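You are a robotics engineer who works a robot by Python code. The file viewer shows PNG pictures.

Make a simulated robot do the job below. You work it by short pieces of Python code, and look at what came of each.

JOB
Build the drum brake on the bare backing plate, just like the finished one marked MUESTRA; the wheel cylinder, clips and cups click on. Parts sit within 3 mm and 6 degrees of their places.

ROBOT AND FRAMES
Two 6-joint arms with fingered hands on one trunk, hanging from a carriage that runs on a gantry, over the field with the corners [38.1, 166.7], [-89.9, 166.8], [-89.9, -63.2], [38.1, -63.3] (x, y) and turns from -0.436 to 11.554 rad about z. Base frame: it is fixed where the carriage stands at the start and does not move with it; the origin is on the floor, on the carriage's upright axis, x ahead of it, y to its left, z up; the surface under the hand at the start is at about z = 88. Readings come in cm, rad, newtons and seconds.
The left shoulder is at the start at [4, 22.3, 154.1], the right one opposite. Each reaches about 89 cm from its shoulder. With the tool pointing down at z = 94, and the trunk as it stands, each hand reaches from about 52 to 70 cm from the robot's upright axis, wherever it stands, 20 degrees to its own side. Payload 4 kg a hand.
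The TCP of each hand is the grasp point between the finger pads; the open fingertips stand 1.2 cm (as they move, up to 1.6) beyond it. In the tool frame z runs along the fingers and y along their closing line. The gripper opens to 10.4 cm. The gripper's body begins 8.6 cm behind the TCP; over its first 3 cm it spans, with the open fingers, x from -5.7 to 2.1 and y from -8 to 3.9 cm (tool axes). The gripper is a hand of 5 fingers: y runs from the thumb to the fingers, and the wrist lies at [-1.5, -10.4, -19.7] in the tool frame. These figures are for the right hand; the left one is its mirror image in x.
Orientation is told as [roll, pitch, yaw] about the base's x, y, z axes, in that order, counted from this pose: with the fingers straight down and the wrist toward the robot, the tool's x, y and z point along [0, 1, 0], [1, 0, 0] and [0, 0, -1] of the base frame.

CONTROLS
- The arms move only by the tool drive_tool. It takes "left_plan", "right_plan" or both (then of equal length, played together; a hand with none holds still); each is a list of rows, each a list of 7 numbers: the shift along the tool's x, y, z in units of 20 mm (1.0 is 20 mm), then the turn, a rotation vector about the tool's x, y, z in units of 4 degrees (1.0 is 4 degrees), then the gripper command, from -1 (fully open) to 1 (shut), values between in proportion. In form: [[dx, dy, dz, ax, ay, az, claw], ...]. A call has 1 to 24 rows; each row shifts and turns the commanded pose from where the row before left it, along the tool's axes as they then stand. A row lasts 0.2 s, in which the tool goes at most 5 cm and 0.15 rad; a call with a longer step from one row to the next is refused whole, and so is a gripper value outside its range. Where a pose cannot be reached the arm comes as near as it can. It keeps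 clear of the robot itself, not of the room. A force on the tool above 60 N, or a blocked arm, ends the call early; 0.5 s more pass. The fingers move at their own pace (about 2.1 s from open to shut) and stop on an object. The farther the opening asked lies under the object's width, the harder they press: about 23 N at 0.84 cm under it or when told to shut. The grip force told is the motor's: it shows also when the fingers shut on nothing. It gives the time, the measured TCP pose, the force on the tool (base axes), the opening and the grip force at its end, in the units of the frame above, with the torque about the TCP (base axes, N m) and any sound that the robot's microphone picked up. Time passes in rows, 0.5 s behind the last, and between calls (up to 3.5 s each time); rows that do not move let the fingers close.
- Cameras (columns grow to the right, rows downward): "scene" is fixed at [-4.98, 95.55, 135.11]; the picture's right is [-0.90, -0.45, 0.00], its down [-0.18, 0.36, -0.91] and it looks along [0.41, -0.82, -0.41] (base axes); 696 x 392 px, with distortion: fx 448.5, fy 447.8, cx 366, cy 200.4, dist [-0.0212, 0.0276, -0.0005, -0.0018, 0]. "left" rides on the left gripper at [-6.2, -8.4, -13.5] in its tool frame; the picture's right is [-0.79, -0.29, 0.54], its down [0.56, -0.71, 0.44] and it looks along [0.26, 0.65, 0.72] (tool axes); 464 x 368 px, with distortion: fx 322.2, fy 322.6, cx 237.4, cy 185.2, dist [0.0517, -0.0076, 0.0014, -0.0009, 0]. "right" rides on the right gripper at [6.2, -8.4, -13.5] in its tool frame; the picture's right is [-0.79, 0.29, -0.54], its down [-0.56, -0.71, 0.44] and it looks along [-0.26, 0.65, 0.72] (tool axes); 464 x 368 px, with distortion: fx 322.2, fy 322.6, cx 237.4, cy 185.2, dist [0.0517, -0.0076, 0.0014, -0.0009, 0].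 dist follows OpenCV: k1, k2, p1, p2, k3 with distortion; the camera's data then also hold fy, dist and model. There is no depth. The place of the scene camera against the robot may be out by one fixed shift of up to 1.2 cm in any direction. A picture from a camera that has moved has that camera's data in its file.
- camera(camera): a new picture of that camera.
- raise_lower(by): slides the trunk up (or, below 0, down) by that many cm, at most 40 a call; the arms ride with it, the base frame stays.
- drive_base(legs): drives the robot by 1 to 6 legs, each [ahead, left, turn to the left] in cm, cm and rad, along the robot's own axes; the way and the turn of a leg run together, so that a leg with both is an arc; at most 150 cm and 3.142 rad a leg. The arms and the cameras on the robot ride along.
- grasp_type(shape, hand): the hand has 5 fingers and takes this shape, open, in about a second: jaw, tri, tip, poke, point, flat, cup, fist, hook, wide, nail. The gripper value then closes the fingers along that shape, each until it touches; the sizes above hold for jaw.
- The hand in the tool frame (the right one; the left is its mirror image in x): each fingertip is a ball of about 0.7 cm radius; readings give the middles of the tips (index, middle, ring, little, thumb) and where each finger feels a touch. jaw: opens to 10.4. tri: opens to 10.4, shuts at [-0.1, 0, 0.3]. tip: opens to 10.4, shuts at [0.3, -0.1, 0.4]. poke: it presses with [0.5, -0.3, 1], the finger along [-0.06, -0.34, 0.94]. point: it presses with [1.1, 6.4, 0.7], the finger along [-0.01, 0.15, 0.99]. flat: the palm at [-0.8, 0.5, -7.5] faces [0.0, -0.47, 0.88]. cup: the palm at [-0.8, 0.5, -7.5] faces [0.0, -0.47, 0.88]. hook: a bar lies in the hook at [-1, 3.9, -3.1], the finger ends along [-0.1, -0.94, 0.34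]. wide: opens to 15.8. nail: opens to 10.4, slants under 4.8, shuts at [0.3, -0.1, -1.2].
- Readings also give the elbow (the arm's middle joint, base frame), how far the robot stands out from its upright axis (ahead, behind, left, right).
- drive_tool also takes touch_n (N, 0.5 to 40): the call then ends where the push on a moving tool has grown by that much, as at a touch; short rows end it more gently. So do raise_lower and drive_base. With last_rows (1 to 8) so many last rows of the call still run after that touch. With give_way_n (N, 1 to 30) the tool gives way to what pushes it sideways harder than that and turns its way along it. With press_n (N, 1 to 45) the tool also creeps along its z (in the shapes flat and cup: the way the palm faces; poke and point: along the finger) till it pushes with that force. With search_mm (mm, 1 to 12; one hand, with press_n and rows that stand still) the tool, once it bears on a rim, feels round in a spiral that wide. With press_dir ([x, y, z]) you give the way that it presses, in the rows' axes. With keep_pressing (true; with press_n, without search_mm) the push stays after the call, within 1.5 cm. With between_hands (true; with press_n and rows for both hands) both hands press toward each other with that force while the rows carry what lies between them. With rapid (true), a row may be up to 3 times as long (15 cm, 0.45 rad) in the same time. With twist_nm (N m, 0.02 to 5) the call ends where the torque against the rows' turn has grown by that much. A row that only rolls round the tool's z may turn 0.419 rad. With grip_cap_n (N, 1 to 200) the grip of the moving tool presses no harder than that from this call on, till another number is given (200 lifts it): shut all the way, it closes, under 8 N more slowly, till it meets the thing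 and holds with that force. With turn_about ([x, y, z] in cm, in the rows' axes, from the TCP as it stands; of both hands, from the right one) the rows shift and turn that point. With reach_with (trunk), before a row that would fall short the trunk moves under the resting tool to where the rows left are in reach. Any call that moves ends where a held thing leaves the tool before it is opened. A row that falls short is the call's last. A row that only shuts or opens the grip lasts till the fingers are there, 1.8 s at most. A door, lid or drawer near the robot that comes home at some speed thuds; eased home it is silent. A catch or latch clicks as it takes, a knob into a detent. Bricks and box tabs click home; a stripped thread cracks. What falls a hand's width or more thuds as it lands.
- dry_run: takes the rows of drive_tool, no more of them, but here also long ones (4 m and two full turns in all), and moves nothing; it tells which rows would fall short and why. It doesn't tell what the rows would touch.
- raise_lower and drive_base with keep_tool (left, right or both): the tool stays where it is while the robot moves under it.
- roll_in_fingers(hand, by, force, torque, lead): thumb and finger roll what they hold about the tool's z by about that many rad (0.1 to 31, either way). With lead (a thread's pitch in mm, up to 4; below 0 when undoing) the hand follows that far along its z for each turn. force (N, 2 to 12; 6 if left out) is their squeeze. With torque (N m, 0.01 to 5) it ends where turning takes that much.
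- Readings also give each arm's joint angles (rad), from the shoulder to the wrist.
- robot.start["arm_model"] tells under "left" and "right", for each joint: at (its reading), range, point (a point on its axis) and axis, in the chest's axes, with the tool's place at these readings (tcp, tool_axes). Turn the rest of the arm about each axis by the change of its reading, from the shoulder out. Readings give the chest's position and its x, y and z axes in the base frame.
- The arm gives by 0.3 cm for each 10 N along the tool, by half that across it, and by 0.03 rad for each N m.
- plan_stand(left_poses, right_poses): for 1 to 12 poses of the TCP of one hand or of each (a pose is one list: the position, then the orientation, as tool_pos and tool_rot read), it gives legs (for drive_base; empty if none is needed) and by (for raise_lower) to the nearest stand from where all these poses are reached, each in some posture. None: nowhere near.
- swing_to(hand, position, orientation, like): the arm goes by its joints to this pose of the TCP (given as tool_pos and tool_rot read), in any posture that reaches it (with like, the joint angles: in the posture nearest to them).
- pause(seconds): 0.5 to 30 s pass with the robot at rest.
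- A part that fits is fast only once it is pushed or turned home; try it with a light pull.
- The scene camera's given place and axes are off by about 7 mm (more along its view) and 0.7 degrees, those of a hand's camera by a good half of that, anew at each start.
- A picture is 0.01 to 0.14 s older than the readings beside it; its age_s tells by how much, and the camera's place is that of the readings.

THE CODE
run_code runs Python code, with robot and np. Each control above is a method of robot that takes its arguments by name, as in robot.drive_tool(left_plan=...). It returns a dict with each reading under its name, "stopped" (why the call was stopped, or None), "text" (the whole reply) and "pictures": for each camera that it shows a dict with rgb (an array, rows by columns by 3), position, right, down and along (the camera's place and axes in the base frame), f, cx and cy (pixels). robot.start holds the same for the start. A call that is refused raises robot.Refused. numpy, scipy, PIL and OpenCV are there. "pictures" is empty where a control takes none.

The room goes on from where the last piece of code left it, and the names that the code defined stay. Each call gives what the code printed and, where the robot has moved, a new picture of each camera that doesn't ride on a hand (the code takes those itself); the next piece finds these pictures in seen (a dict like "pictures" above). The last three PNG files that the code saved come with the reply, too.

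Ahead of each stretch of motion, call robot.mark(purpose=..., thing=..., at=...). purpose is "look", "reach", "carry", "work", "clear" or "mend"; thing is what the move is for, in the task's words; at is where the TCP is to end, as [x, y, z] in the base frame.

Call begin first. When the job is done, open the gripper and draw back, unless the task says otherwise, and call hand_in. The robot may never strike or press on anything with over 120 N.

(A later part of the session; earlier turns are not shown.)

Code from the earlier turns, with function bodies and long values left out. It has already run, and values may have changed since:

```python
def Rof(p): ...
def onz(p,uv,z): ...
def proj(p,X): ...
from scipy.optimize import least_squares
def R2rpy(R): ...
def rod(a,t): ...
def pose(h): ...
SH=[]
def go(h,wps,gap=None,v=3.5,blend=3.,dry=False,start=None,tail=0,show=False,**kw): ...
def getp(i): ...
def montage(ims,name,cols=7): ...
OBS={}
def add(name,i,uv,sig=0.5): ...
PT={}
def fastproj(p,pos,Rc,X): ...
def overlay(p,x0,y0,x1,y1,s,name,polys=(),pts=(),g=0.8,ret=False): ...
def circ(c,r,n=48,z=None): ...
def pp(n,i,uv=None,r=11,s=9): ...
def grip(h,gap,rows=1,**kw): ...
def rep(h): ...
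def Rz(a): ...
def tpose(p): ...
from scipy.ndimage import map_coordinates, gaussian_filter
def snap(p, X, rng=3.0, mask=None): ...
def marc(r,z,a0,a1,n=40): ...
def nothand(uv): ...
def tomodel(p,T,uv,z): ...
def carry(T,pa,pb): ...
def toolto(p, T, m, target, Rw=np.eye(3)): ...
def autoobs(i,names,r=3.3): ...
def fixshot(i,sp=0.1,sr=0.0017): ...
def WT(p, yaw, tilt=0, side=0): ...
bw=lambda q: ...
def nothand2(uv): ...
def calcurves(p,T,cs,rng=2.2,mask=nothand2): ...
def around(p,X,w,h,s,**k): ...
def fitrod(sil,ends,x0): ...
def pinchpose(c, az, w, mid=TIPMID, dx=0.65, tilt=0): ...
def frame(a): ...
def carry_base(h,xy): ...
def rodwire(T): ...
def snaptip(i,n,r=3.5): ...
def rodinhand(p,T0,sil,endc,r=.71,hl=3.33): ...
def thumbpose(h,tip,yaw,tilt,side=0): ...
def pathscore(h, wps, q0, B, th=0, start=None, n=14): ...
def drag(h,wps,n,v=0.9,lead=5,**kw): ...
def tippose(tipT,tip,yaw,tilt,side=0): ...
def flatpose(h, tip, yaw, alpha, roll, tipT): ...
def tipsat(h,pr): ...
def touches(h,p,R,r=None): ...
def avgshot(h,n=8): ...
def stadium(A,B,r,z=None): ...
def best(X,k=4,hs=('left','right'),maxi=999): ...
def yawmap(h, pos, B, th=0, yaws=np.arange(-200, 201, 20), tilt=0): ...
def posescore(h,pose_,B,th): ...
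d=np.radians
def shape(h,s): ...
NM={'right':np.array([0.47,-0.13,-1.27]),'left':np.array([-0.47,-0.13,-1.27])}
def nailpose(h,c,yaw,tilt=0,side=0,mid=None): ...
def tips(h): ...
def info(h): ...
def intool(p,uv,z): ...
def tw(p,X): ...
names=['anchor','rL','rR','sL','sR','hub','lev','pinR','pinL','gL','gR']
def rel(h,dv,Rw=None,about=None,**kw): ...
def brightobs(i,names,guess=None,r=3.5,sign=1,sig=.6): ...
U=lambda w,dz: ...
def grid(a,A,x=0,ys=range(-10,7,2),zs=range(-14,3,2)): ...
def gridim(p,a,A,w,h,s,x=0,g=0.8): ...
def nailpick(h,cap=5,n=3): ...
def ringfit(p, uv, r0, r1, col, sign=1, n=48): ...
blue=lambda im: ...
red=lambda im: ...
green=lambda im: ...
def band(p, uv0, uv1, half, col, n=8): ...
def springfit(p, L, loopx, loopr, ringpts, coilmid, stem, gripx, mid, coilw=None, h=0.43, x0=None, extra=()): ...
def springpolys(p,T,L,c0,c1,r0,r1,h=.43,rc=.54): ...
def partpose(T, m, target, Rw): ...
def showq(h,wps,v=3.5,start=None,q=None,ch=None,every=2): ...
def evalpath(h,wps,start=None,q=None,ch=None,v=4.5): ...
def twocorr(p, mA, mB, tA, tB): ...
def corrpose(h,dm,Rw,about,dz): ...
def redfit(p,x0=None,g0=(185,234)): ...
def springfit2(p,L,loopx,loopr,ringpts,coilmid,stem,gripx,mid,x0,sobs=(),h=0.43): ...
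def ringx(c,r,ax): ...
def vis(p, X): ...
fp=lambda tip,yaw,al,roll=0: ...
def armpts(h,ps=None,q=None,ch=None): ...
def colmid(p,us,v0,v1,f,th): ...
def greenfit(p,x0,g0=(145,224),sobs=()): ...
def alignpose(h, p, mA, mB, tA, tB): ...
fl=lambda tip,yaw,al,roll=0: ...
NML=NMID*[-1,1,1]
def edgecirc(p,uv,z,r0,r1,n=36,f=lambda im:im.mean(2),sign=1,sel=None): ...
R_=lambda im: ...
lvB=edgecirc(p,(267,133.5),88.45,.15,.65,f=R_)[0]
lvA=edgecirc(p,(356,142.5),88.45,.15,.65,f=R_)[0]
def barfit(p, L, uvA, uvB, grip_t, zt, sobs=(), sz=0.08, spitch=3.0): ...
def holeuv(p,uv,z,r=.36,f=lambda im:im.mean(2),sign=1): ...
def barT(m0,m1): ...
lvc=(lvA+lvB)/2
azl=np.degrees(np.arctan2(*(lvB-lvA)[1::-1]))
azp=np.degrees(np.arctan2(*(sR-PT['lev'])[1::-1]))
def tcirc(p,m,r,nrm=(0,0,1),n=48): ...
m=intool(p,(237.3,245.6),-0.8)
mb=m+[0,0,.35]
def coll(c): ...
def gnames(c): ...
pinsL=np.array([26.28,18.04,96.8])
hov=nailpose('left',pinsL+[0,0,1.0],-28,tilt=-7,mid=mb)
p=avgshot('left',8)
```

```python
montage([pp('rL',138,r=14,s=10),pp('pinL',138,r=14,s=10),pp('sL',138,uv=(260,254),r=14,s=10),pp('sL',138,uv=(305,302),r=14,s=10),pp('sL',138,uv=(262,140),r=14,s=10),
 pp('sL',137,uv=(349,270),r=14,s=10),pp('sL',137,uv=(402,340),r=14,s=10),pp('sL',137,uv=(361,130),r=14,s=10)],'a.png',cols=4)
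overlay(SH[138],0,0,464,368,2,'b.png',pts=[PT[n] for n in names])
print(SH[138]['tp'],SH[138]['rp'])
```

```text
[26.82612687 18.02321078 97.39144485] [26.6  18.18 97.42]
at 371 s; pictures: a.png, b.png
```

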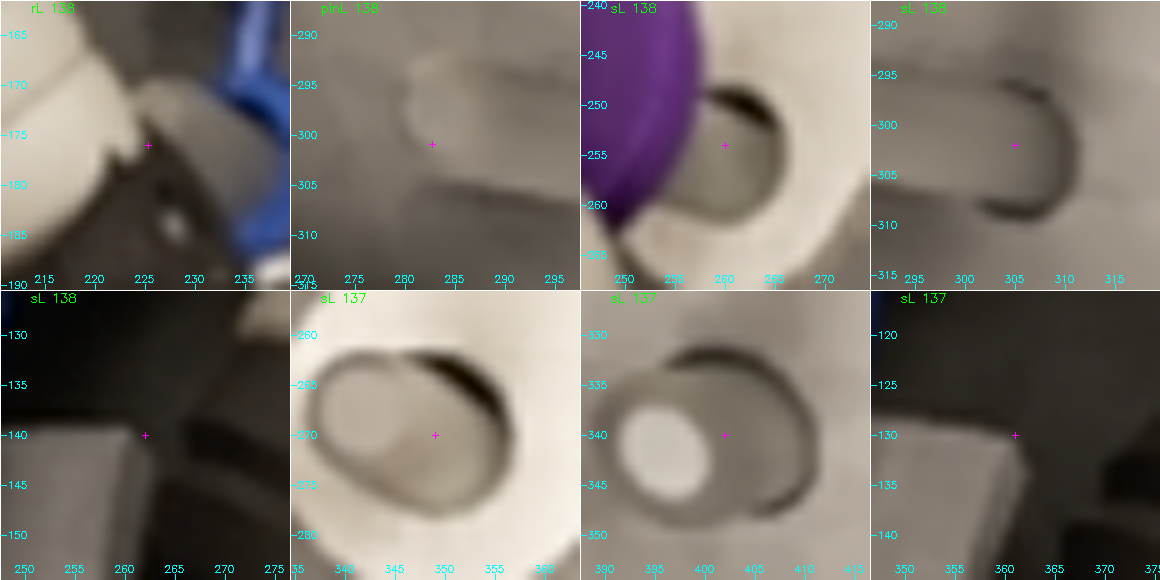

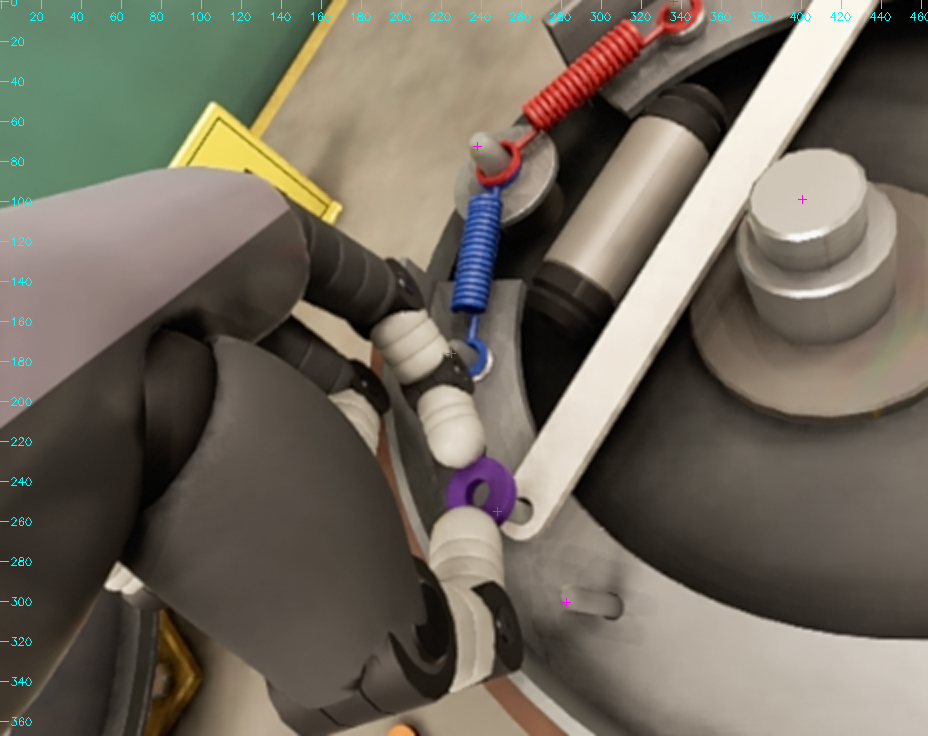

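```python
PT['cornL']=onz(SH[137],(360.3,129.8),95.3); PT['sLb']=onz(SH[137],(348.9,270.6),95.63); print(PT['cornL'],PT['sLb'])
add('cornL',137,(360.3,129.8),.6); add('cornL',138,(260.5,139.2),.6)
add('sLb',137,(348.9,270.6),.6); add('sLb',138,(259.9,255.4),.6)
add('pinL',138,(284.7,297.8),.5); add('rL',138,(226.5,173),.8); add('anchor',138,(240.7,69.3),.8); add('hub',138,(403.7,96.3),.7)
fixshot(138,sp=.15)
p=SH[138]; m=intool(p,(237.3,245.6),-0.8); mb=m+[0,0,.35]
print(tw(p,m),tw(p,mb), onz(p,(259.9,255.4),95.63))
overlay(p,205,210,285,280,11,'a.png',polys=[tcirc(p,m,.9),tcirc(p,m,.36),circ(pinsL,.3),circ(pinsL,.3,z=95.63)])
```

```text
[30.82944323 12.033433   95.3       ] [26.25940793 17.98283493 95.63      ]
DP [ 0.01  0.17 -0.05] [-0.02  0.04  0.1 ] [-0.5 -1.  -1.3  0.8 -0.3 -0.3  0.1  0.4  0.2  0.2  2.   0.7]
[26.26508304 17.96558258 98.19155889] [26.22853326 17.98394367 97.84395713] [26.33431169 18.0042591  95.63      ]
at 371 s; pictures: a.png
```

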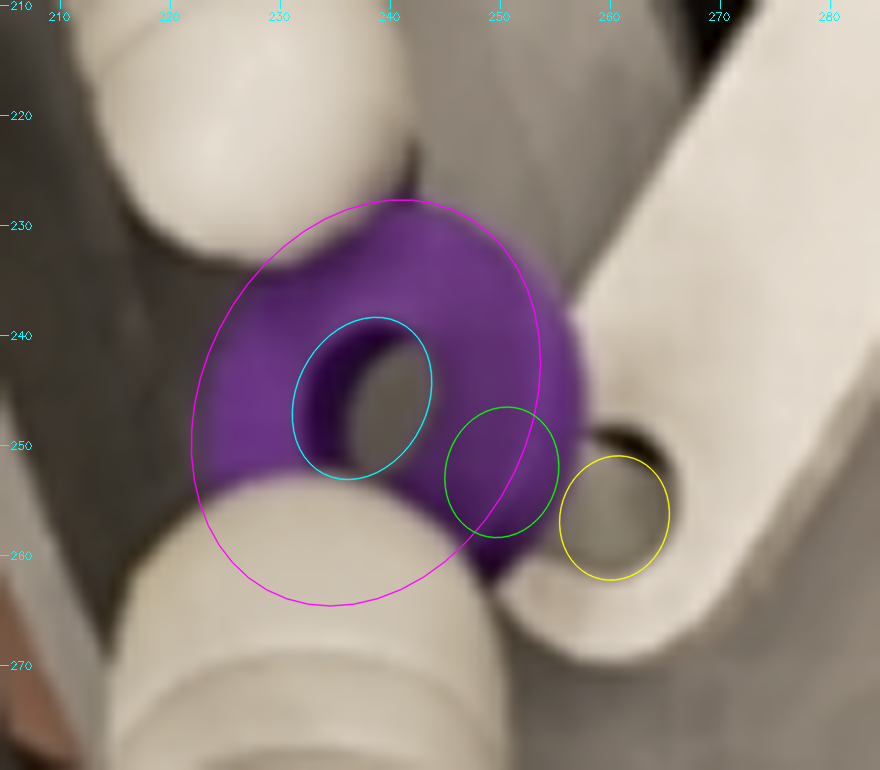

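```python
m=intool(p,(238.1,245.9),-0.8); mb=m+[0,0,.35]; hb=tw(p,mb); print(hb)
tgt=np.array([26.31,18.015,96.95]); dv=tgt-hb; print(dv)
robot.mark(purpose="carry", thing="spacer", at=[26.9,18.25,95.7])
r=rel('left',dv,v=0.6); rep('left')
p=avgshot('left',8); i=len(SH)-1
overlay(p,205,210,325,320,7,'a.png',polys=[tcirc(p,m,.9),tcirc(p,m,.36),circ(pinsL,.3),circ(pinsL,.3,z=95.63)],pts=[PT['pinL']])
print(tw(p,mb))
```

```text
[26.17879207 17.97176273 97.84854391]
[ 0.13120793  0.04323727 -0.89854391]
left pos [26.88, 18.15, 96.45] rot [-0.003, 0.119, -0.489] F [0.2, -0.4, 0.6] T [0.01, 0.01, -0.01] gap 1.04 grip 6.2 t 372.1
{'left_touch': [[-0.37, 0.48, -0.61], None, None, None, [-0.22, -1.23, -0.66]], "left joints allow a turn about the tool's z of": [1.745, -2.618]}
shot 139 left
[26.24239556 17.98049919 97.07665871]
at 372 s; pictures: scene, a.png
```

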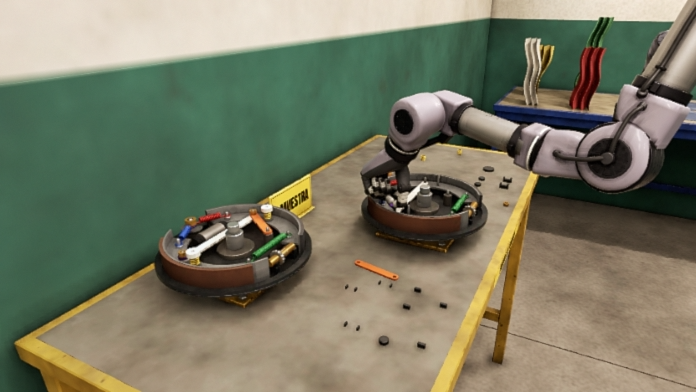

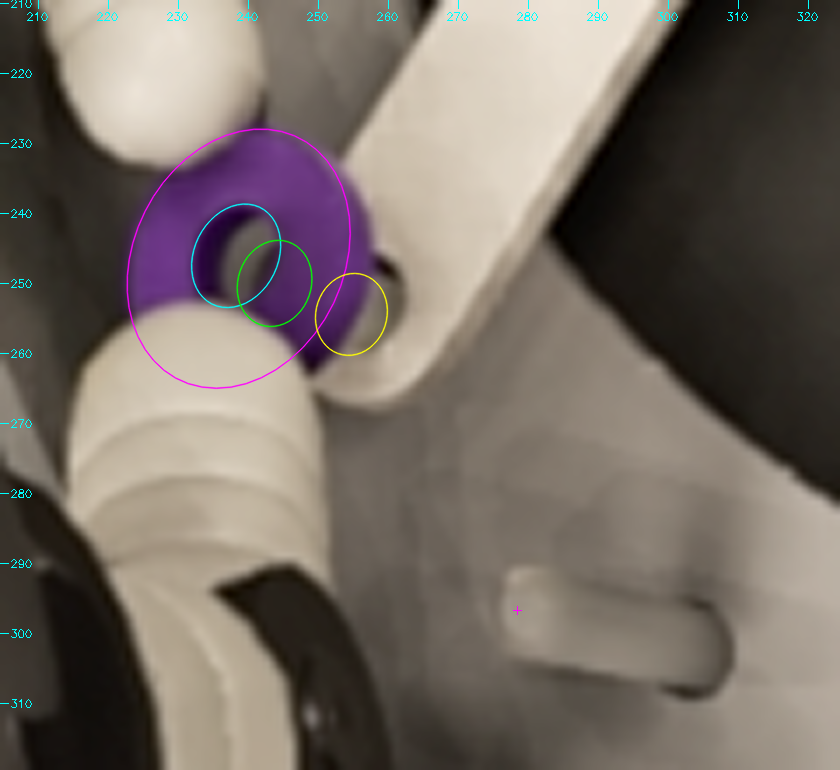

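```python
add('pinL',139,(280.0,296.3),.5)
montage([pp('pinL',139,r=14,s=10),pp('sLb',139,r=14,s=10),pp('cornL',139,r=14,s=10),pp('anchor',139,r=14,s=10),pp('hub',139,r=35,s=4)[:290,:290] if False else pp('sL',139,r=14,s=10)],'a.png',cols=5)
```

```text
at 372 s; pictures: a.png
```

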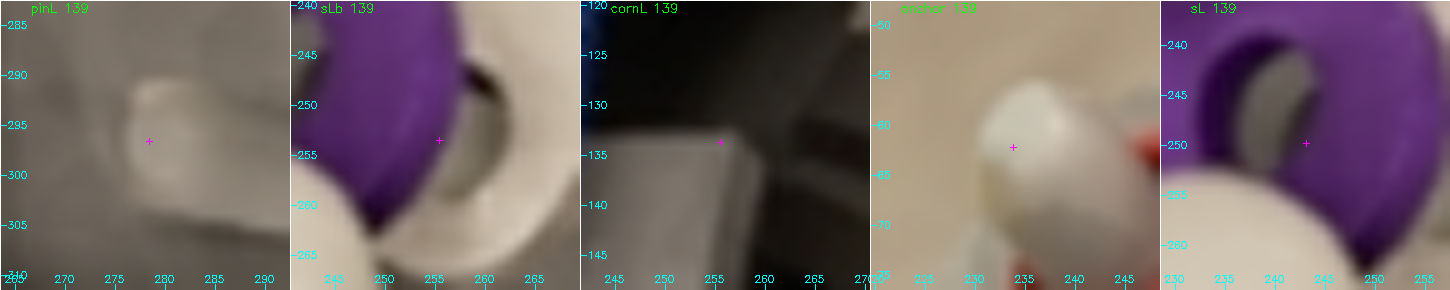

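```python
add('cornL',139,(257.0,132.7),.6); add('anchor',139,(235.3,59.8),.8); add('sLb',139,(256.4,253.2),.7)
fixshot(139,sp=.15); p=SH[139]; hb=tw(p,mb); pb=onz(p,(256.4,253.2),95.63); print(hb,pb)
dv=np.r_[(pb+[26.29,18.02,0])[:2]/2-hb[:2],0]; print(dv)
pp0,Rr=pose('left')
r=go('left',[(pp0+dv+[0,0,-.1],Rr),(pp0+dv+[0,0,96.15-hb[2]],Rr)],v=0.3,blend=.1,touch_n=2.5); info('left')
p=avgshot('left',8); i=len(SH)-1
overlay(p,205,210,325,320,7,'a.png',polys=[tcirc(p,m,.9),tcirc(p,m,.36),circ(pinsL,.3)],pts=[PT['pinL']])
print(tw(p,mb))
```

```text
DP [ 0.08  0.07 -0.09] [-0.   -0.01  0.05] [-0.5  0.9  0.3  0.1 -0.6 -0.3  0.3 -0.4]
[26.32721753 18.05129803 96.9912539 ] [26.26200174 17.99922551 95.63      ]
[-0.05121666 -0.04168527  0.        ]
left pos [26.8, 18.25, 95.7] rot [-0.003, 0.119, -0.489] F [-0.6, 0.0, -0.6] T [0.0, -0.01, -0.01] gap 1.05 grip 5.9 t 373.3
{'left_touch': [[-0.41, 0.5, -0.6], None, None, None, [-0.27, -1.2, -0.6]], "left joints allow a turn about the tool's z of": [1.745, -2.618]}
idx [27.52 17.12 96.74] thumb [25.4  18.84 97.13] tool [-0.66, 1.03, -1.17] [-0.14, -1.67, -1.24]
touch [[27.11, 17.62, 96.24], None, None, None, [25.69, 18.54, 96.44]]
shot 140 left
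[26.13430104 17.91054464 96.2636758 ]
at 373 s; pictures: scene, a.png
```

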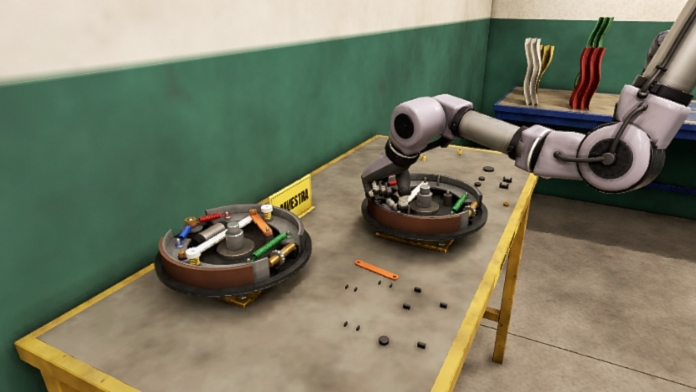

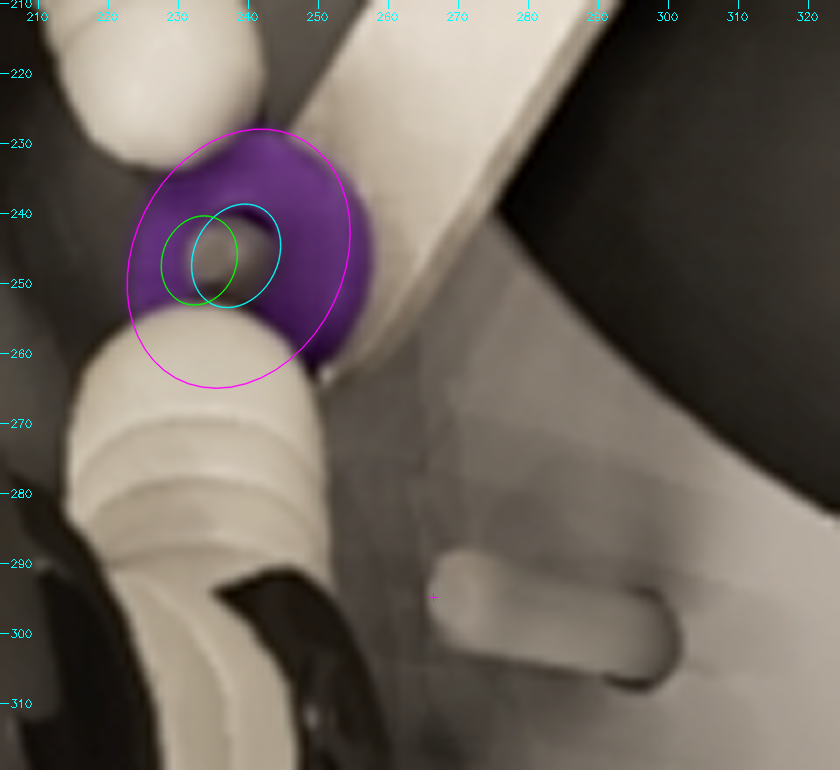

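```python
robot.mark(purpose="clear", thing="spacer", at=[26.8,19.5,99.5])
grip('left',1.9)
pp0,Rr=pose('left')
up=(pp0+[0.0,0.6,3.6],Rr)
r=go('left',[(pp0+[0,0,2],Rr),up],v=1.5,blend=1); rep('left')
p=avgshot('left',6); i=len(SH)-1
overlay(p,205,180,385,340,5,'a.png',polys=[circ(pinsL,.9,z=95.98),circ(pinsL,.22)],pts=[PT['pinL']])
print(lvA,lvB,lvc,azl,azp,NM)
```

```text
left pos [26.81, 18.73, 99.15] rot [-0.001, 0.117, -0.489] F [0.1, -0.2, 0.3] T [-0.01, -0.02, -0.02] gap 1.96 grip 0.1 t 375.9
{"left joints allow a turn about the tool's z of": [1.92, -2.793]}
shot 141 left
[20.98688375 30.04706639 88.45      ] [29.33716327 28.54519743 88.45      ] [25.16202351 29.29613191 88.45      ] -10.196122045315615 -32.90809456150564 {'right': array([ 0.47, -0.13, -1.27]), 'left': array([-0.47, -0.13, -1.27])}
at 376 s; pictures: scene, a.png
```

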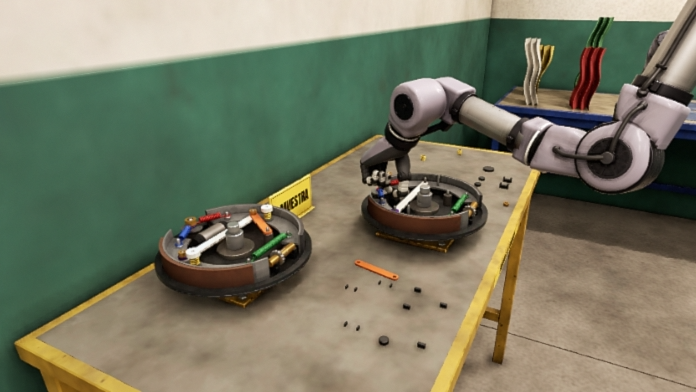

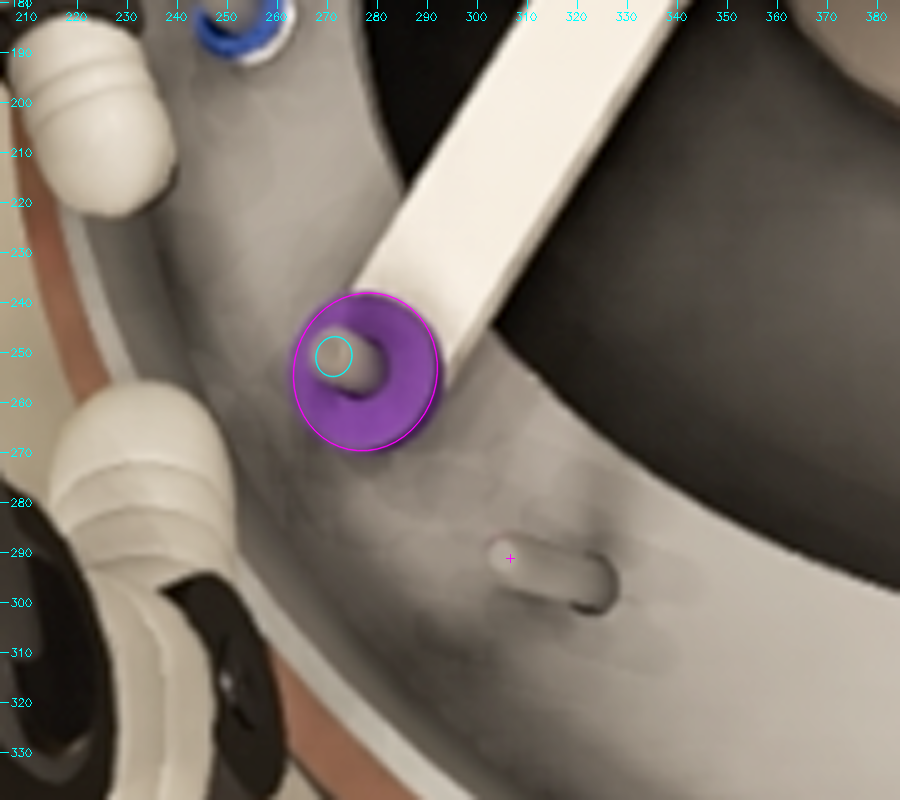

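```python
print(NML)
ul=(lvB-lvA)/np.linalg.norm(lvB-lvA)
gp=lvc-0.3*ul   # toward the end that goes on the lever post
pkl=nailpose('left',[gp[0],gp[1],89.1],azl-80,mid=NML); print(pkl[0])
wps=[(np.array([26.0,26.0,99.3]),nailpose('left',[0,0,0],-60,-3)[1]),U(pkl,6),U(pkl,3)]
print(evalpath('left',wps)); showq('left',wps)
cen=(PT['lev']+PT['sR'])/2
pll=nailpose('left',[cen[0],cen[1],96.8],azp-80,mid=NML)
w,q,dq=evalpath('left',wps+[pkl]); print(evalpath('left',[U(pkl,12),U(pll,4),pll],start=pkl,q=q))
```

```text
[-0.4  -0.17 -1.22]
[25.26617699 29.17786916 87.88      ]
(np.float64(0.5884617765737095), array([ 0.31786378,  0.52827016,  0.        ,  1.0242734 ,  1.16141529, -1.3953599 , -1.60466649]), np.float64(0.21000861257803893))
0 [26.8 19.1 99.2] [ -0.   7. -30.] [ 0.12  0.26  0.    1.67  0.34 -1.26 -0.14] 0.0 0.66
2 [26.5 21.3 99.2] [ -0.   5. -39.] [ 0.09  0.37  0.    1.68  0.54 -1.24 -0.3 ] 0.0 0.77
4 [26.2 24.2 99.3] [ -0.   4. -52.] [ 0.07  0.51  0.    1.66  0.81 -1.22 -0.55] 0.0 0.79
6 [25.9 26.5 98.4] [ -0.   2. -65.] [ 0.09  0.59  0.    1.57  1.03 -1.24 -0.84] 0.0 0.77
8 [25.6 27.9 96. ] [ -0.   1. -78.] [ 0.16  0.59  0.    1.39  1.16 -1.32 -1.18] 0.0 0.68
10 [25.3 29.1 93.5] [ -0.   0. -90.] [ 0.27  0.57  0.    1.17  1.19 -1.42 -1.5 ] 0.0 0.59
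12 [25.3 29.2 90.9] [  0.   0. -90.] [ 0.32  0.53  0.    1.02  1.16 -1.4  -1.6 ] 0.0 0.61
(np.float64(0.2549566194975543), array([ 0.49735439, -0.00604194,  0.        ,  1.12866955,  0.64153308, -1.64228157, -1.57407347]), np.float64(0.18250836501348622))
at 376 s; pictures: none, as the robot has not moved
```

```python
robot.mark(purpose="reach", thing="lever", at=list(map(float,pkl[0])))
r=go('left',wps,gap=2.6,v=3.0); info('left')
p=avgshot('left',8); i=len(SH)-1
overlay(p,120,140,440,368,3,'a.png',polys=[stadium(lvA,lvB,.8),circ(lvA,.35),circ(lvB,.35)])
```

```text
left pos [25.13, 29.13, 90.96] rot [-0.004, 0.001, -1.578] F [0.0, 0.9, -0.4] T [-0.02, 0.01, 0.01] gap 2.38 grip 0.0 t 379.3
{"left joints allow a turn about the tool's z of": [0.524, -4.014]}
idx [24.29 27.22 92.11] thumb [25.14 31.16 92.27] tool [-0.83, 1.91, -1.15] [-0.01, -2.03, -1.31]
shot 142 left
at 379 s; pictures: scene, a.png
```

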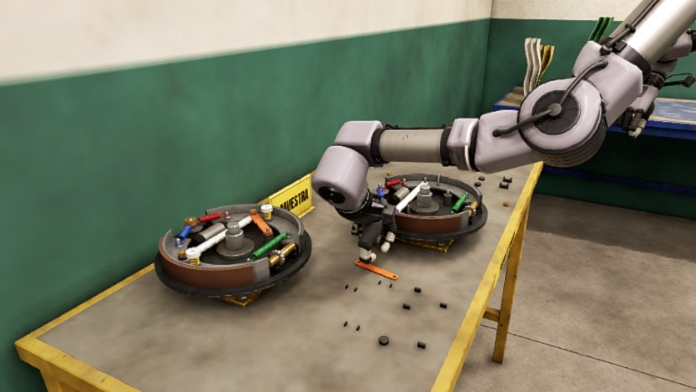

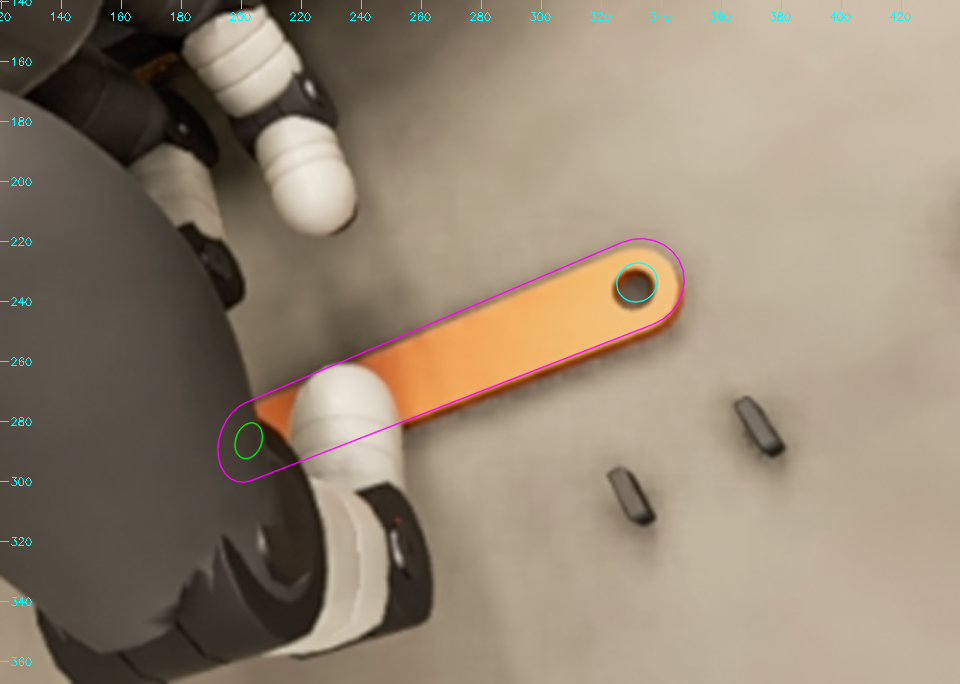

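```python
p=SH[142]; hA=holeuv(p,(331,235.5),88.45,f=lambda im:im[...,0]); dl=onz(p,hA,88.45)-lvA; print(hA,dl, p['tp']-p['rp'])
pk=(pkl[0]+[dl[0],dl[1],0]+np.r_[(p['rp']-p['tp'])[:2],0],pkl[1]); print(pk[0])
r=go('left',[pk],v=1.1,touch_n=2.5); print(r.get('stopped')); rep('left')
nailpick('left',12)
robot.mark(purpose="carry", thing="lever", at=list(map(float,pll[0])))
pp0,Rr=pose('left')
go('left',[(pp0+[0,0,3.2],Rr)],v=0.8); info('left')
p=avgshot('left',8); q=avgshot('scene',8)
overlay(p,120,140,440,368,3,'a.png'); overlay(q,330,220,430,300,8,'b.png')
```

```text
hole r 0.364 0.005
[330.69748409 235.97124093] [0.10733182 0.09261391 0.        ] [0.04264778 0.11949396 0.12336697]
[25.33086103 29.15098911 87.88      ]
None
left pos [25.45, 29.13, 87.99] rot [-0.004, 0.001, -1.568] F [0.6, -0.2, 1.1] T [0.03, -0.04, 0.0] gap 2.38 grip 0.1 t 381.4
{"left joints allow a turn about the tool's z of": [0.175, -3.665]}
left pos [25.49, 29.23, 87.39] rot [-0.004, 0.001, -1.568] F [0.0, 0.1, 2.6] T [0.0, 0.03, -0.04] gap 2.57 grip 0.0 t 382.8
{'left_mean force': [-0.03, 0.07, 0.77], 'left_touch': [[-0.88, 1.56, -0.49], None, None, None, [-0.57, -1.56, -0.49]], 'right_mean force': [-0.06, 0.15, -0.31], "left joints allow a turn about the tool's z of": [0.175, -3.665]}
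left pos [25.5, 29.23, 87.36] rot [-0.006, -0.001, -1.568] F [0.1, -1.4, 4.5] T [0.03, 0.02, 0.02] gap 1.16 grip 5.1 t 384.1
{'left_mean force': [-0.05, -0.49, 3.66], 'left_touch': [[-0.53, 0.72, -0.66], None, None, None, [-0.22, -0.88, -0.99]], 'right_mean force': [-0.25, 0.18, 0.13], "left joints allow a turn about the tool's z of": [0.175, -3.665]}
idx [24.75 28.19 88.6 ] thumb [25.43 30.77 88.69] tool [-0.76, 1.04, -1.23] [-0.07, -1.54, -1.33]
touch [[24.98, 28.51, 88.02], None, None, None, [25.28, 30.11, 88.35]]
left pos [25.37, 29.3, 90.54] rot [-0.004, 0.001, -1.568] F [-0.1, -0.6, -0.9] T [-0.03, 0.03, 0.0] gap 0.79 grip 11.6 t 385.9
{'left_touch': [[-0.21, 0.54, -0.5], None, None, None, [-0.16, -0.98, -0.48]], "left joints allow a turn about the tool's z of": [0.524, -4.014]}
idx [24.74 28.36 91.7 ] thumb [25.41 30.74 91.85] tool [-0.64, 0.94, -1.16] [0.04, -1.44, -1.31]
touch [[25.16, 28.76, 91.04], None, None, None, [25.21, 30.28, 91.02]]
shot 143 left
shot 144 scene
at 386 s; pictures: scene, a.png, b.png
```

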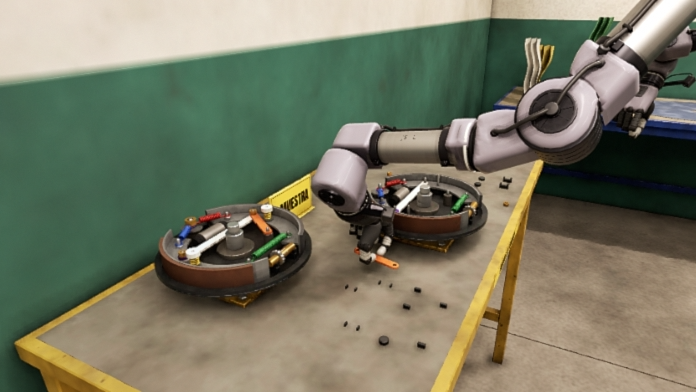

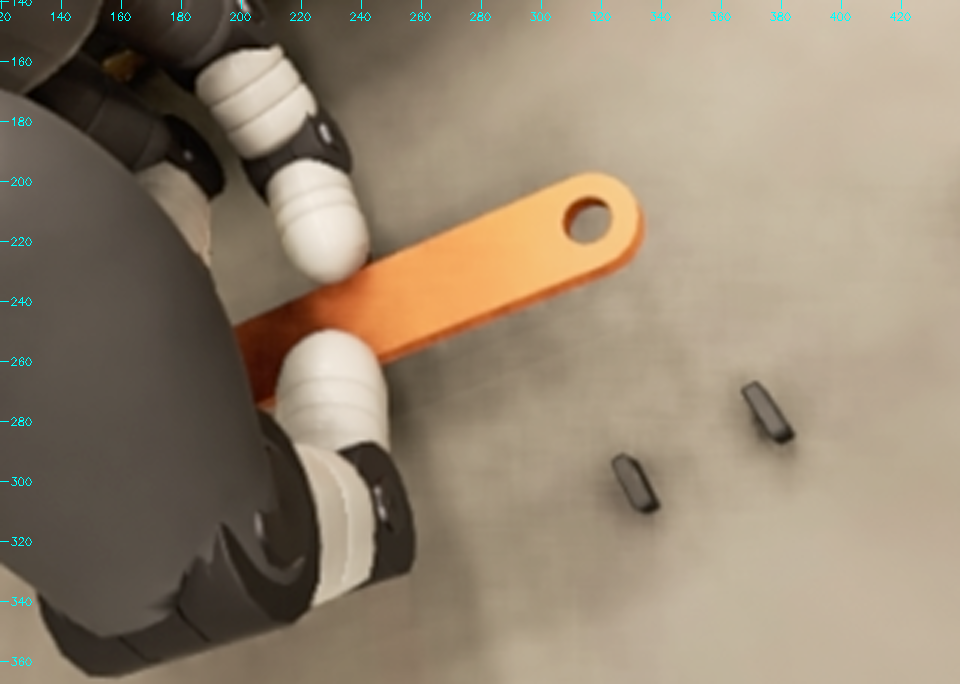

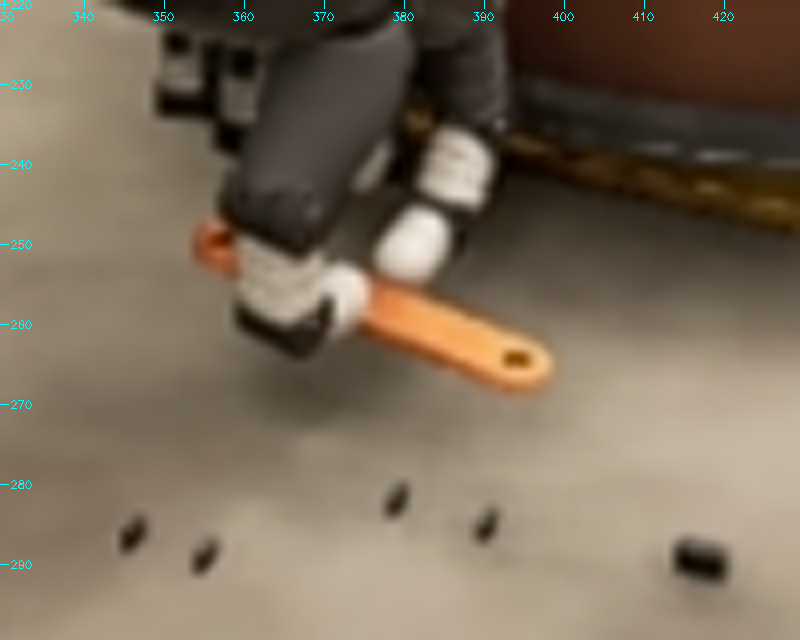

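```python
def edgepts(p,us,vfun,rng=5,f=lambda im:im[...,0]-im[...,2],sign=1):
    g=f(p.get('rgbf',p['rgb']).astype(float)); out=[]
    for u in us:
        vv=vfun(u)+np.arange(-rng,rng,.1); val=map_coordinates(g,[vv,np.full(len(vv),u)],order=1); dv_=sign*np.gradient(val); w=np.clip(dv_-.5*dv_.max(),0,None); out.append([u,(w@vv)/w.sum()])
    return np.array(out)
def linedist(a,b,pts):
    t=(b-a)/np.linalg.norm(b-a); return (pts-a)@np.array([-t[1],t[0]])
def leverfit(p,uvA,E1,E2,x0,sobs=(),zt=-.72,w=.8,th=.3,spitch=3,L=8.5,sz=.07):
    a,A=tpose(p); pos,Rc=p['position'],Rof(p)
    def parts(x):
        PA,PB=x[:3],x[3:6]; ex=(PB-PA)/np.linalg.norm(PB-PA); ez=np.array([0,0,-1.]); ez-=ex*(ex@ez); ez/=np.linalg.norm(ez); ez=rod(ex,x[6])@ez; ey=np.cross(ez,ex)
        if ey[1]<0: ey=-ey
        return PA,PB,ex,ey,ez
    def dl(P0,P1,E):
        t=np.linspace(-.1,1,23)[:,None]; u=fastproj(p,pos,Rc,(P0+t*(P1-P0))@A.T+a); o=np.argsort(u[:,0]); return E[:,1]-np.interp(E[:,0],u[o,0],u[o,1])
    def f(x):
        PA,PB,ex,ey,ez=parts(x); W_=np.array([PA,PB])@A.T+a; u=fastproj(p,pos,Rc,W_)
        tg=(-.3-PA[0])/(PB[0]-PA[0])
        r=[(u[0]-uvA)/.4,[(np.linalg.norm(PA-PB)-L)/.03,(PA[2]+(PB[2]-PA[2])*tg-zt)/sz,(PA[2]-PB[2])/L/d(spitch),x[6]/d(5),(x[7]-w)/.03]]
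        r.append(dl(PA+x[7]*ey,PB+x[7]*ey,E1)/.5)
        if len(E2): r.append(dl(PA-x[7]*ey-th*ez,PB-x[7]*ey-th*ez,E2)/.8)
        for q,k,uv,sg in sobs: r.append((proj(q,W_[k])-uv)/sg)
        return np.concatenate(r)
    s=least_squares(f,np.r_[x0,0,w]); print('A',s.x[:3].round(2),'B',s.x[3:6].round(2),'roll',np.degrees(s.x[6]).round(1),'w',s.x[7].round(3),'res',s.fun.round(1))
    return s.x[:3],s.x[3:6]
p=SH[143]; q=SH[144]
zA=tw(p,intool(p,(315.3,213),-.72))[2]
hA=holeuv(p,(315.3,213),zA,f=lambda im:im[...,0]); print(hA)
E1=edgepts(p,[203,210,218,250,262,274,286,298,306],lambda u:247.5+(u-199)*(200.5-247.5)/(306-199))
E2=edgepts(p,[252,262,274,286,298,310],lambda u:260+(u-248)*(233-260)/(317-248),sign=-1)
print(E1.round(1),E2.round(1))
mA0=intool(p,hA,-.72)
sobs=[(q,0,np.array([394.2,264.3]),.6),(q,1,np.array([357.2,249.4]),.6)]
mA,mB=leverfit(p,hA,E1,E2,np.r_[mA0,mA0+[8.4,-1.3,0]],sobs)
print(proj(q,tw(p,mA)),proj(q,tw(p,mB)))
```

```text
hole r 0.367 0.004
[315.26385461 212.96499987]
[[203.  245.9]
 [210.  243.3]
 [218.  239.4]
 [250.  224.6]
 [262.  219.4]
 [274.  214.2]
 [286.  208.9]
 [298.  203.6]
 [306.  200.3]] [[252.  258.6]
 [262.  254.8]
 [274.  249.8]
 [286.  245.2]
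 [298.  240.6]
 [310.  235.8]]
A [-4.43 -1.15 -0.64] B [ 3.93  0.35 -0.75] roll 1.1 w 0.775 res [-0.  -0.8 -0.1  0.3  0.3  0.2 -0.8  0.   1.   0.3 -0.7 -0.4 -0.1 -0.2 -0.1  0.3 -0.4 -0.1 -0.4 -0.2  0.   0.  -1.7 -0.4 -0.8  0.4]
[393.20174881 264.04160036] [356.74371611 249.62089792]
at 386 s; pictures: none, as the robot has not moved
```

```python
tA=PT['lev'].copy(); tB=PT['sR'].copy(); print(tA,tB,np.linalg.norm((tA-tB)[:2]))
def barpose(mA,mB,tA,tB,z):
    Tb=barT(mA,mB); az=np.arctan2(*(tB-tA)[1::-1]); c=(tA+tB)/2
    return partpose(Tb,[np.linalg.norm(mB-mA)/2,0,0],[c[0],c[1],z],Rz(az))
hov=barpose(mA,mB,tA,tB,98.2); print(hov[0],np.degrees(R2rpy(hov[1])))
pp0,Rr=pose('left')
wps=[(np.array([25.2,28.0,99.8]),Rr),(np.array([23.2,6.0,100.6]),hov[1]),U(hov,2.2),hov]
print(evalpath('left',wps))
r=go('left',wps,v=3.0,blend=3); info('left')
p=avgshot('left',8); i=len(SH)-1; q=avgshot('scene',8)
overlay(p,0,0,464,368,2,'a.png',pts=[PT[n] for n in names],polys=[tcirc(p,mA,.36),tcirc(p,mB,.36)]); overlay(q,400,165,500,235,8,'b.png',pts=[tw(p,mA),tw(p,mB)])
```

```text
[19.05041609  4.21079102 96.77247533] [26.16991952 -0.39644921 96.84991526] 8.480211756137765
[22.67566705  1.4484577  97.49812861] [  -0.75798044    0.13660515 -112.69236448]
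(np.float64(0.20569566522094984), array([ 0.48985946, -0.01158884,  0.        ,  1.20241199,  0.63836225, -1.70242363, -1.52189302]), np.float64(0.15844647661566347))
left pos [22.51, 1.39, 97.5] rot [-0.008, 0.007, -1.97] F [0.1, 0.8, -1.5] T [-0.03, 0.0, 0.01] gap 0.79 grip 11.9 t 389.5
{'left_touch': [[-0.24, 0.5, -0.53], None, None, None, [-0.05, -0.98, -0.43]], "left joints allow a turn about the tool's z of": [0.873, -1.222]}
idx [21.56  0.76 98.66] thumb [23.11  2.69 98.82] tool [-0.64, 0.94, -1.16] [0.04, -1.44, -1.31]
touch [[22.1, 1.02, 98.03], None, None, None, [22.85, 2.31, 97.94]]
shot 145 left
shot 146 scene
at 389 s; pictures: scene, a.png, b.png
```

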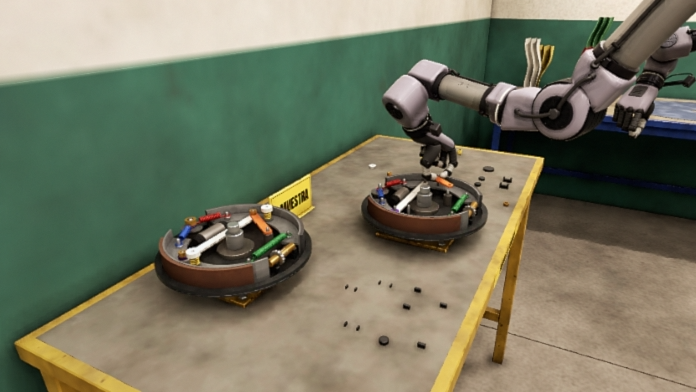

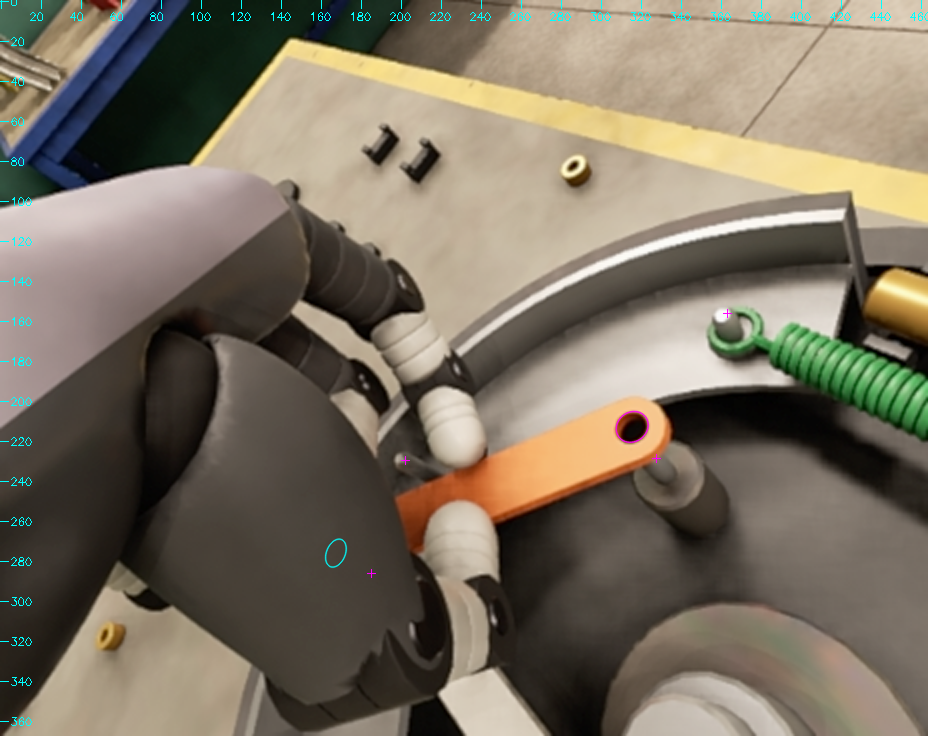

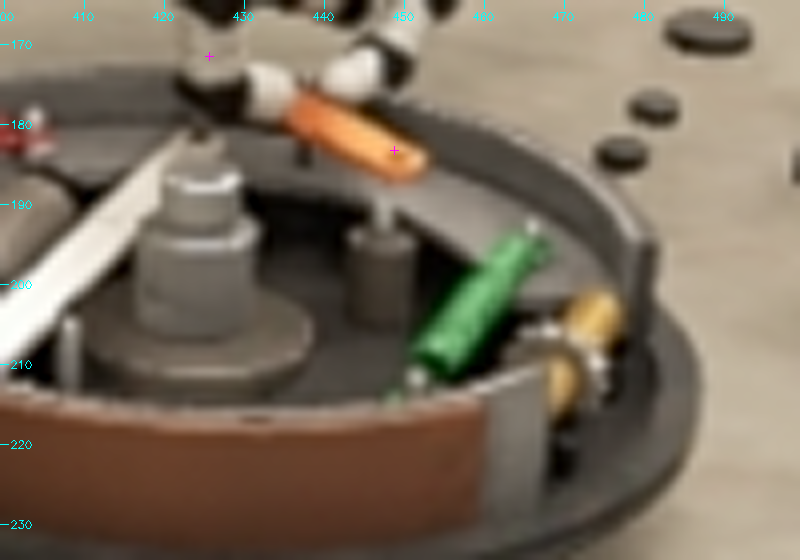

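```python
montage([pp('lev',145,r=20,s=7),pp('pinR',145,r=20,s=7),pp('gR',145,r=20,s=7),pp('hub',145,uv=(340,350),r=20,s=7)],'a.png',cols=4)
p=SH[145]
zA=tw(p,mA)[2]; hA=holeuv(p,(315.3,213),zA,f=lambda im:im[...,0]); print(hA)
E1=edgepts(p,[203,210,218,250,262,274,286,298,306],lambda u:247.5+(u-199)*(200.5-247.5)/(306-199))
E2=edgepts(p,[252,262,274,286,298,310],lambda u:260+(u-248)*(233-260)/(317-248),sign=-1)
print(E1[:,1].round(1),E2[:,1].round(1))
for n in ['lev','pinR','gR','sR']: print(n,PT[n].round(2),[ (i,(proj(getp(i),PT[n])-OBS[n][i][0]).round(1).tolist()) for i in OBS[n]][-8:])
print(p['tp'],p['rp'])
```

```text
hole r 0.343 0.019
[315.71596363 213.30167265]
[245.5 242.5 239.  225.2 219.9 214.7 209.5 204.4 200.9] [259.3 255.5 250.7 245.9 241.3 236.5]
lev [19.05  4.21 96.77] [('S', [0.0, 0.0]), (10, [-0.1, -0.0]), (8, [-0.1, 0.1]), (40, [-0.1, -0.2]), (75, [0.0, -0.5]), (76, [-0.2, 0.8]), (78, [-0.1, -0.3]), (110, [1.5, 0.0])]
pinR [23.06 -0.86 98.07] [(10, [0.1, -0.2]), (25, [-0.0, -0.1]), (40, [-0.0, 0.0]), (75, [-0.2, 0.3]), (76, [0.2, -0.3]), (78, [0.3, 0.3]), (127, [0.2, -0.3]), (129, [0.3, -0.2])]
gR [15.04  3.16 96.42] [(40, [-0.0, 0.2]), (75, [0.1, -0.1]), (76, [0.1, 0.0]), (78, [-0.3, 0.0]), (110, [-1.7, -0.1])]
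sR [26.17 -0.4  96.85] [(32, [-0.2, -0.1]), (75, [-0.1, 0.0]), (76, [0.1, -0.3]), (78, [-0.2, 0.1]), (95, [-0.5, -2.5]), (129, [-1.3, 0.3])]
[22.54233589  1.28185704 97.59108975] [22.51  1.39 97.5 ]
at 389 s; pictures: a.png
```

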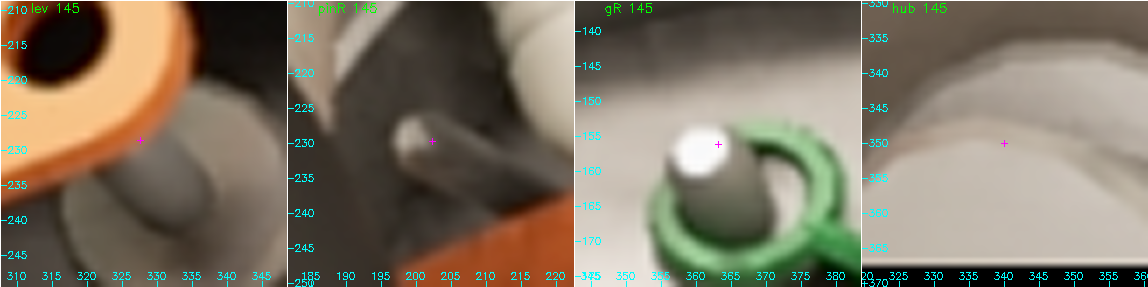

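```python
PT['levb']=np.array([19.05,4.21,95.7]); print(proj(p,PT['levb']))
c_,r__,sd=edgecirc(p,(332.3,236.2),95.7,.6,1.1,sign=-1,sel=lambda a:not (2.2<a<4.9)); print(c_,r__,sd,proj(p,c_))
add('gR',145,(360.6,157),.4); add('pinR',145,(199.7,229.5),.6); add('levb',145,(332.3,236.2),.7)
fixshot(145,sp=.15)
mA,mB=leverfit(p,hA,E1,E2,np.r_[mA,mB],[(SH[146],0,np.array([449.2,183.8]),.8)],spitch=1.5)
print(tw(p,mA),tw(p,mB))
overlay(p,180,180,380,290,5,'a.png',pts=[PT[n] for n in names],polys=[tcirc(p,mA,.36),circ(PT['levb'],.3),circ(PT['levb'],.8),stadium(tw(p,mA),tw(p,mB),.78)])
```

```text
[335.01671175 236.11302385]
[19.06228698  4.15326456 95.7       ] 0.890107440513481 0.03253113613344812 [333.94145211 235.67566438]
DP [-0.09  0.08 -0.04] [0.01 0.03 0.04] [ 0.7  0.8 -0.4 -0.8  0.   0.5]
A [-4.43 -1.21 -0.67] B [ 3.91  0.4  -0.75] roll 2.3 w 0.786 res [ 0.  -0.  -0.   0.2  0.4  0.5 -0.5 -0.1 -0.  -0.1  0.1  0.1  0.   0.   0.2 -0.   0.2  0.2  0.  -0.2 -0.2 -0.3 -0.3 -0.3]
[18.83903663  4.19311582 98.2642385 ] [25.90413898 -0.53277617 98.26955104]
at 389 s; pictures: a.png
```

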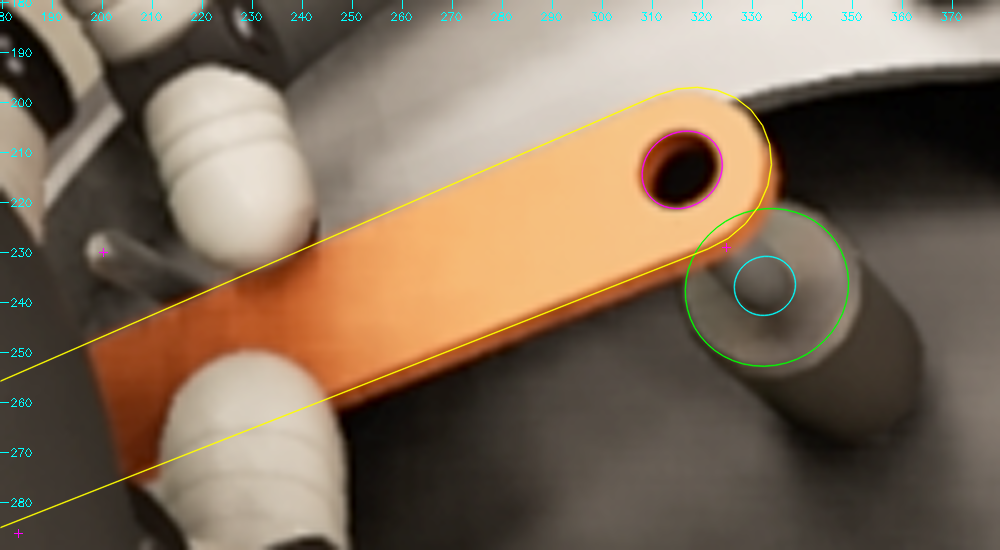

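```python
w_=alignpose('left',p,mA,mB,np.r_[tA[:2],97.35],np.r_[tB[:2],97.35])
r=go('left',[w_],v=.6); rep('left')
p=avgshot('left',8); i=len(SH)-1; q=avgshot('scene',8)
montage([pp('lev',i,r=24,s=6),pp('pinR',i,r=24,s=6),pp('gR',i,r=24,s=6)],'a.png',cols=3)
overlay(q,410,165,470,215,14,'b.png',pts=[tw(p,mA),tw(p,mB),PT['sR'],PT['lev']])
print(tw(p,mA),tw(p,mB))
```

```text
shift [ 0.24  0.08 -0.92] rot [0.  0.  0.9]
left pos [22.79, 1.52, 96.61] rot [-0.009, 0.007, -1.959] F [-0.7, 1.1, -0.2] T [-0.01, 0.03, -0.03] gap 0.79 grip 11.9 t 390.2
{'left_touch': [[-0.23, 0.49, -0.44], None, None, None, [-0.05, -0.95, -0.54]], "left joints allow a turn about the tool's z of": [0.873, -1.222]}
shot 147 left
shot 148 scene
[19.23084944  4.32097532 97.28938471] [26.35207917 -0.31990335 97.29869414]
at 390 s; pictures: scene, a.png, b.png
```

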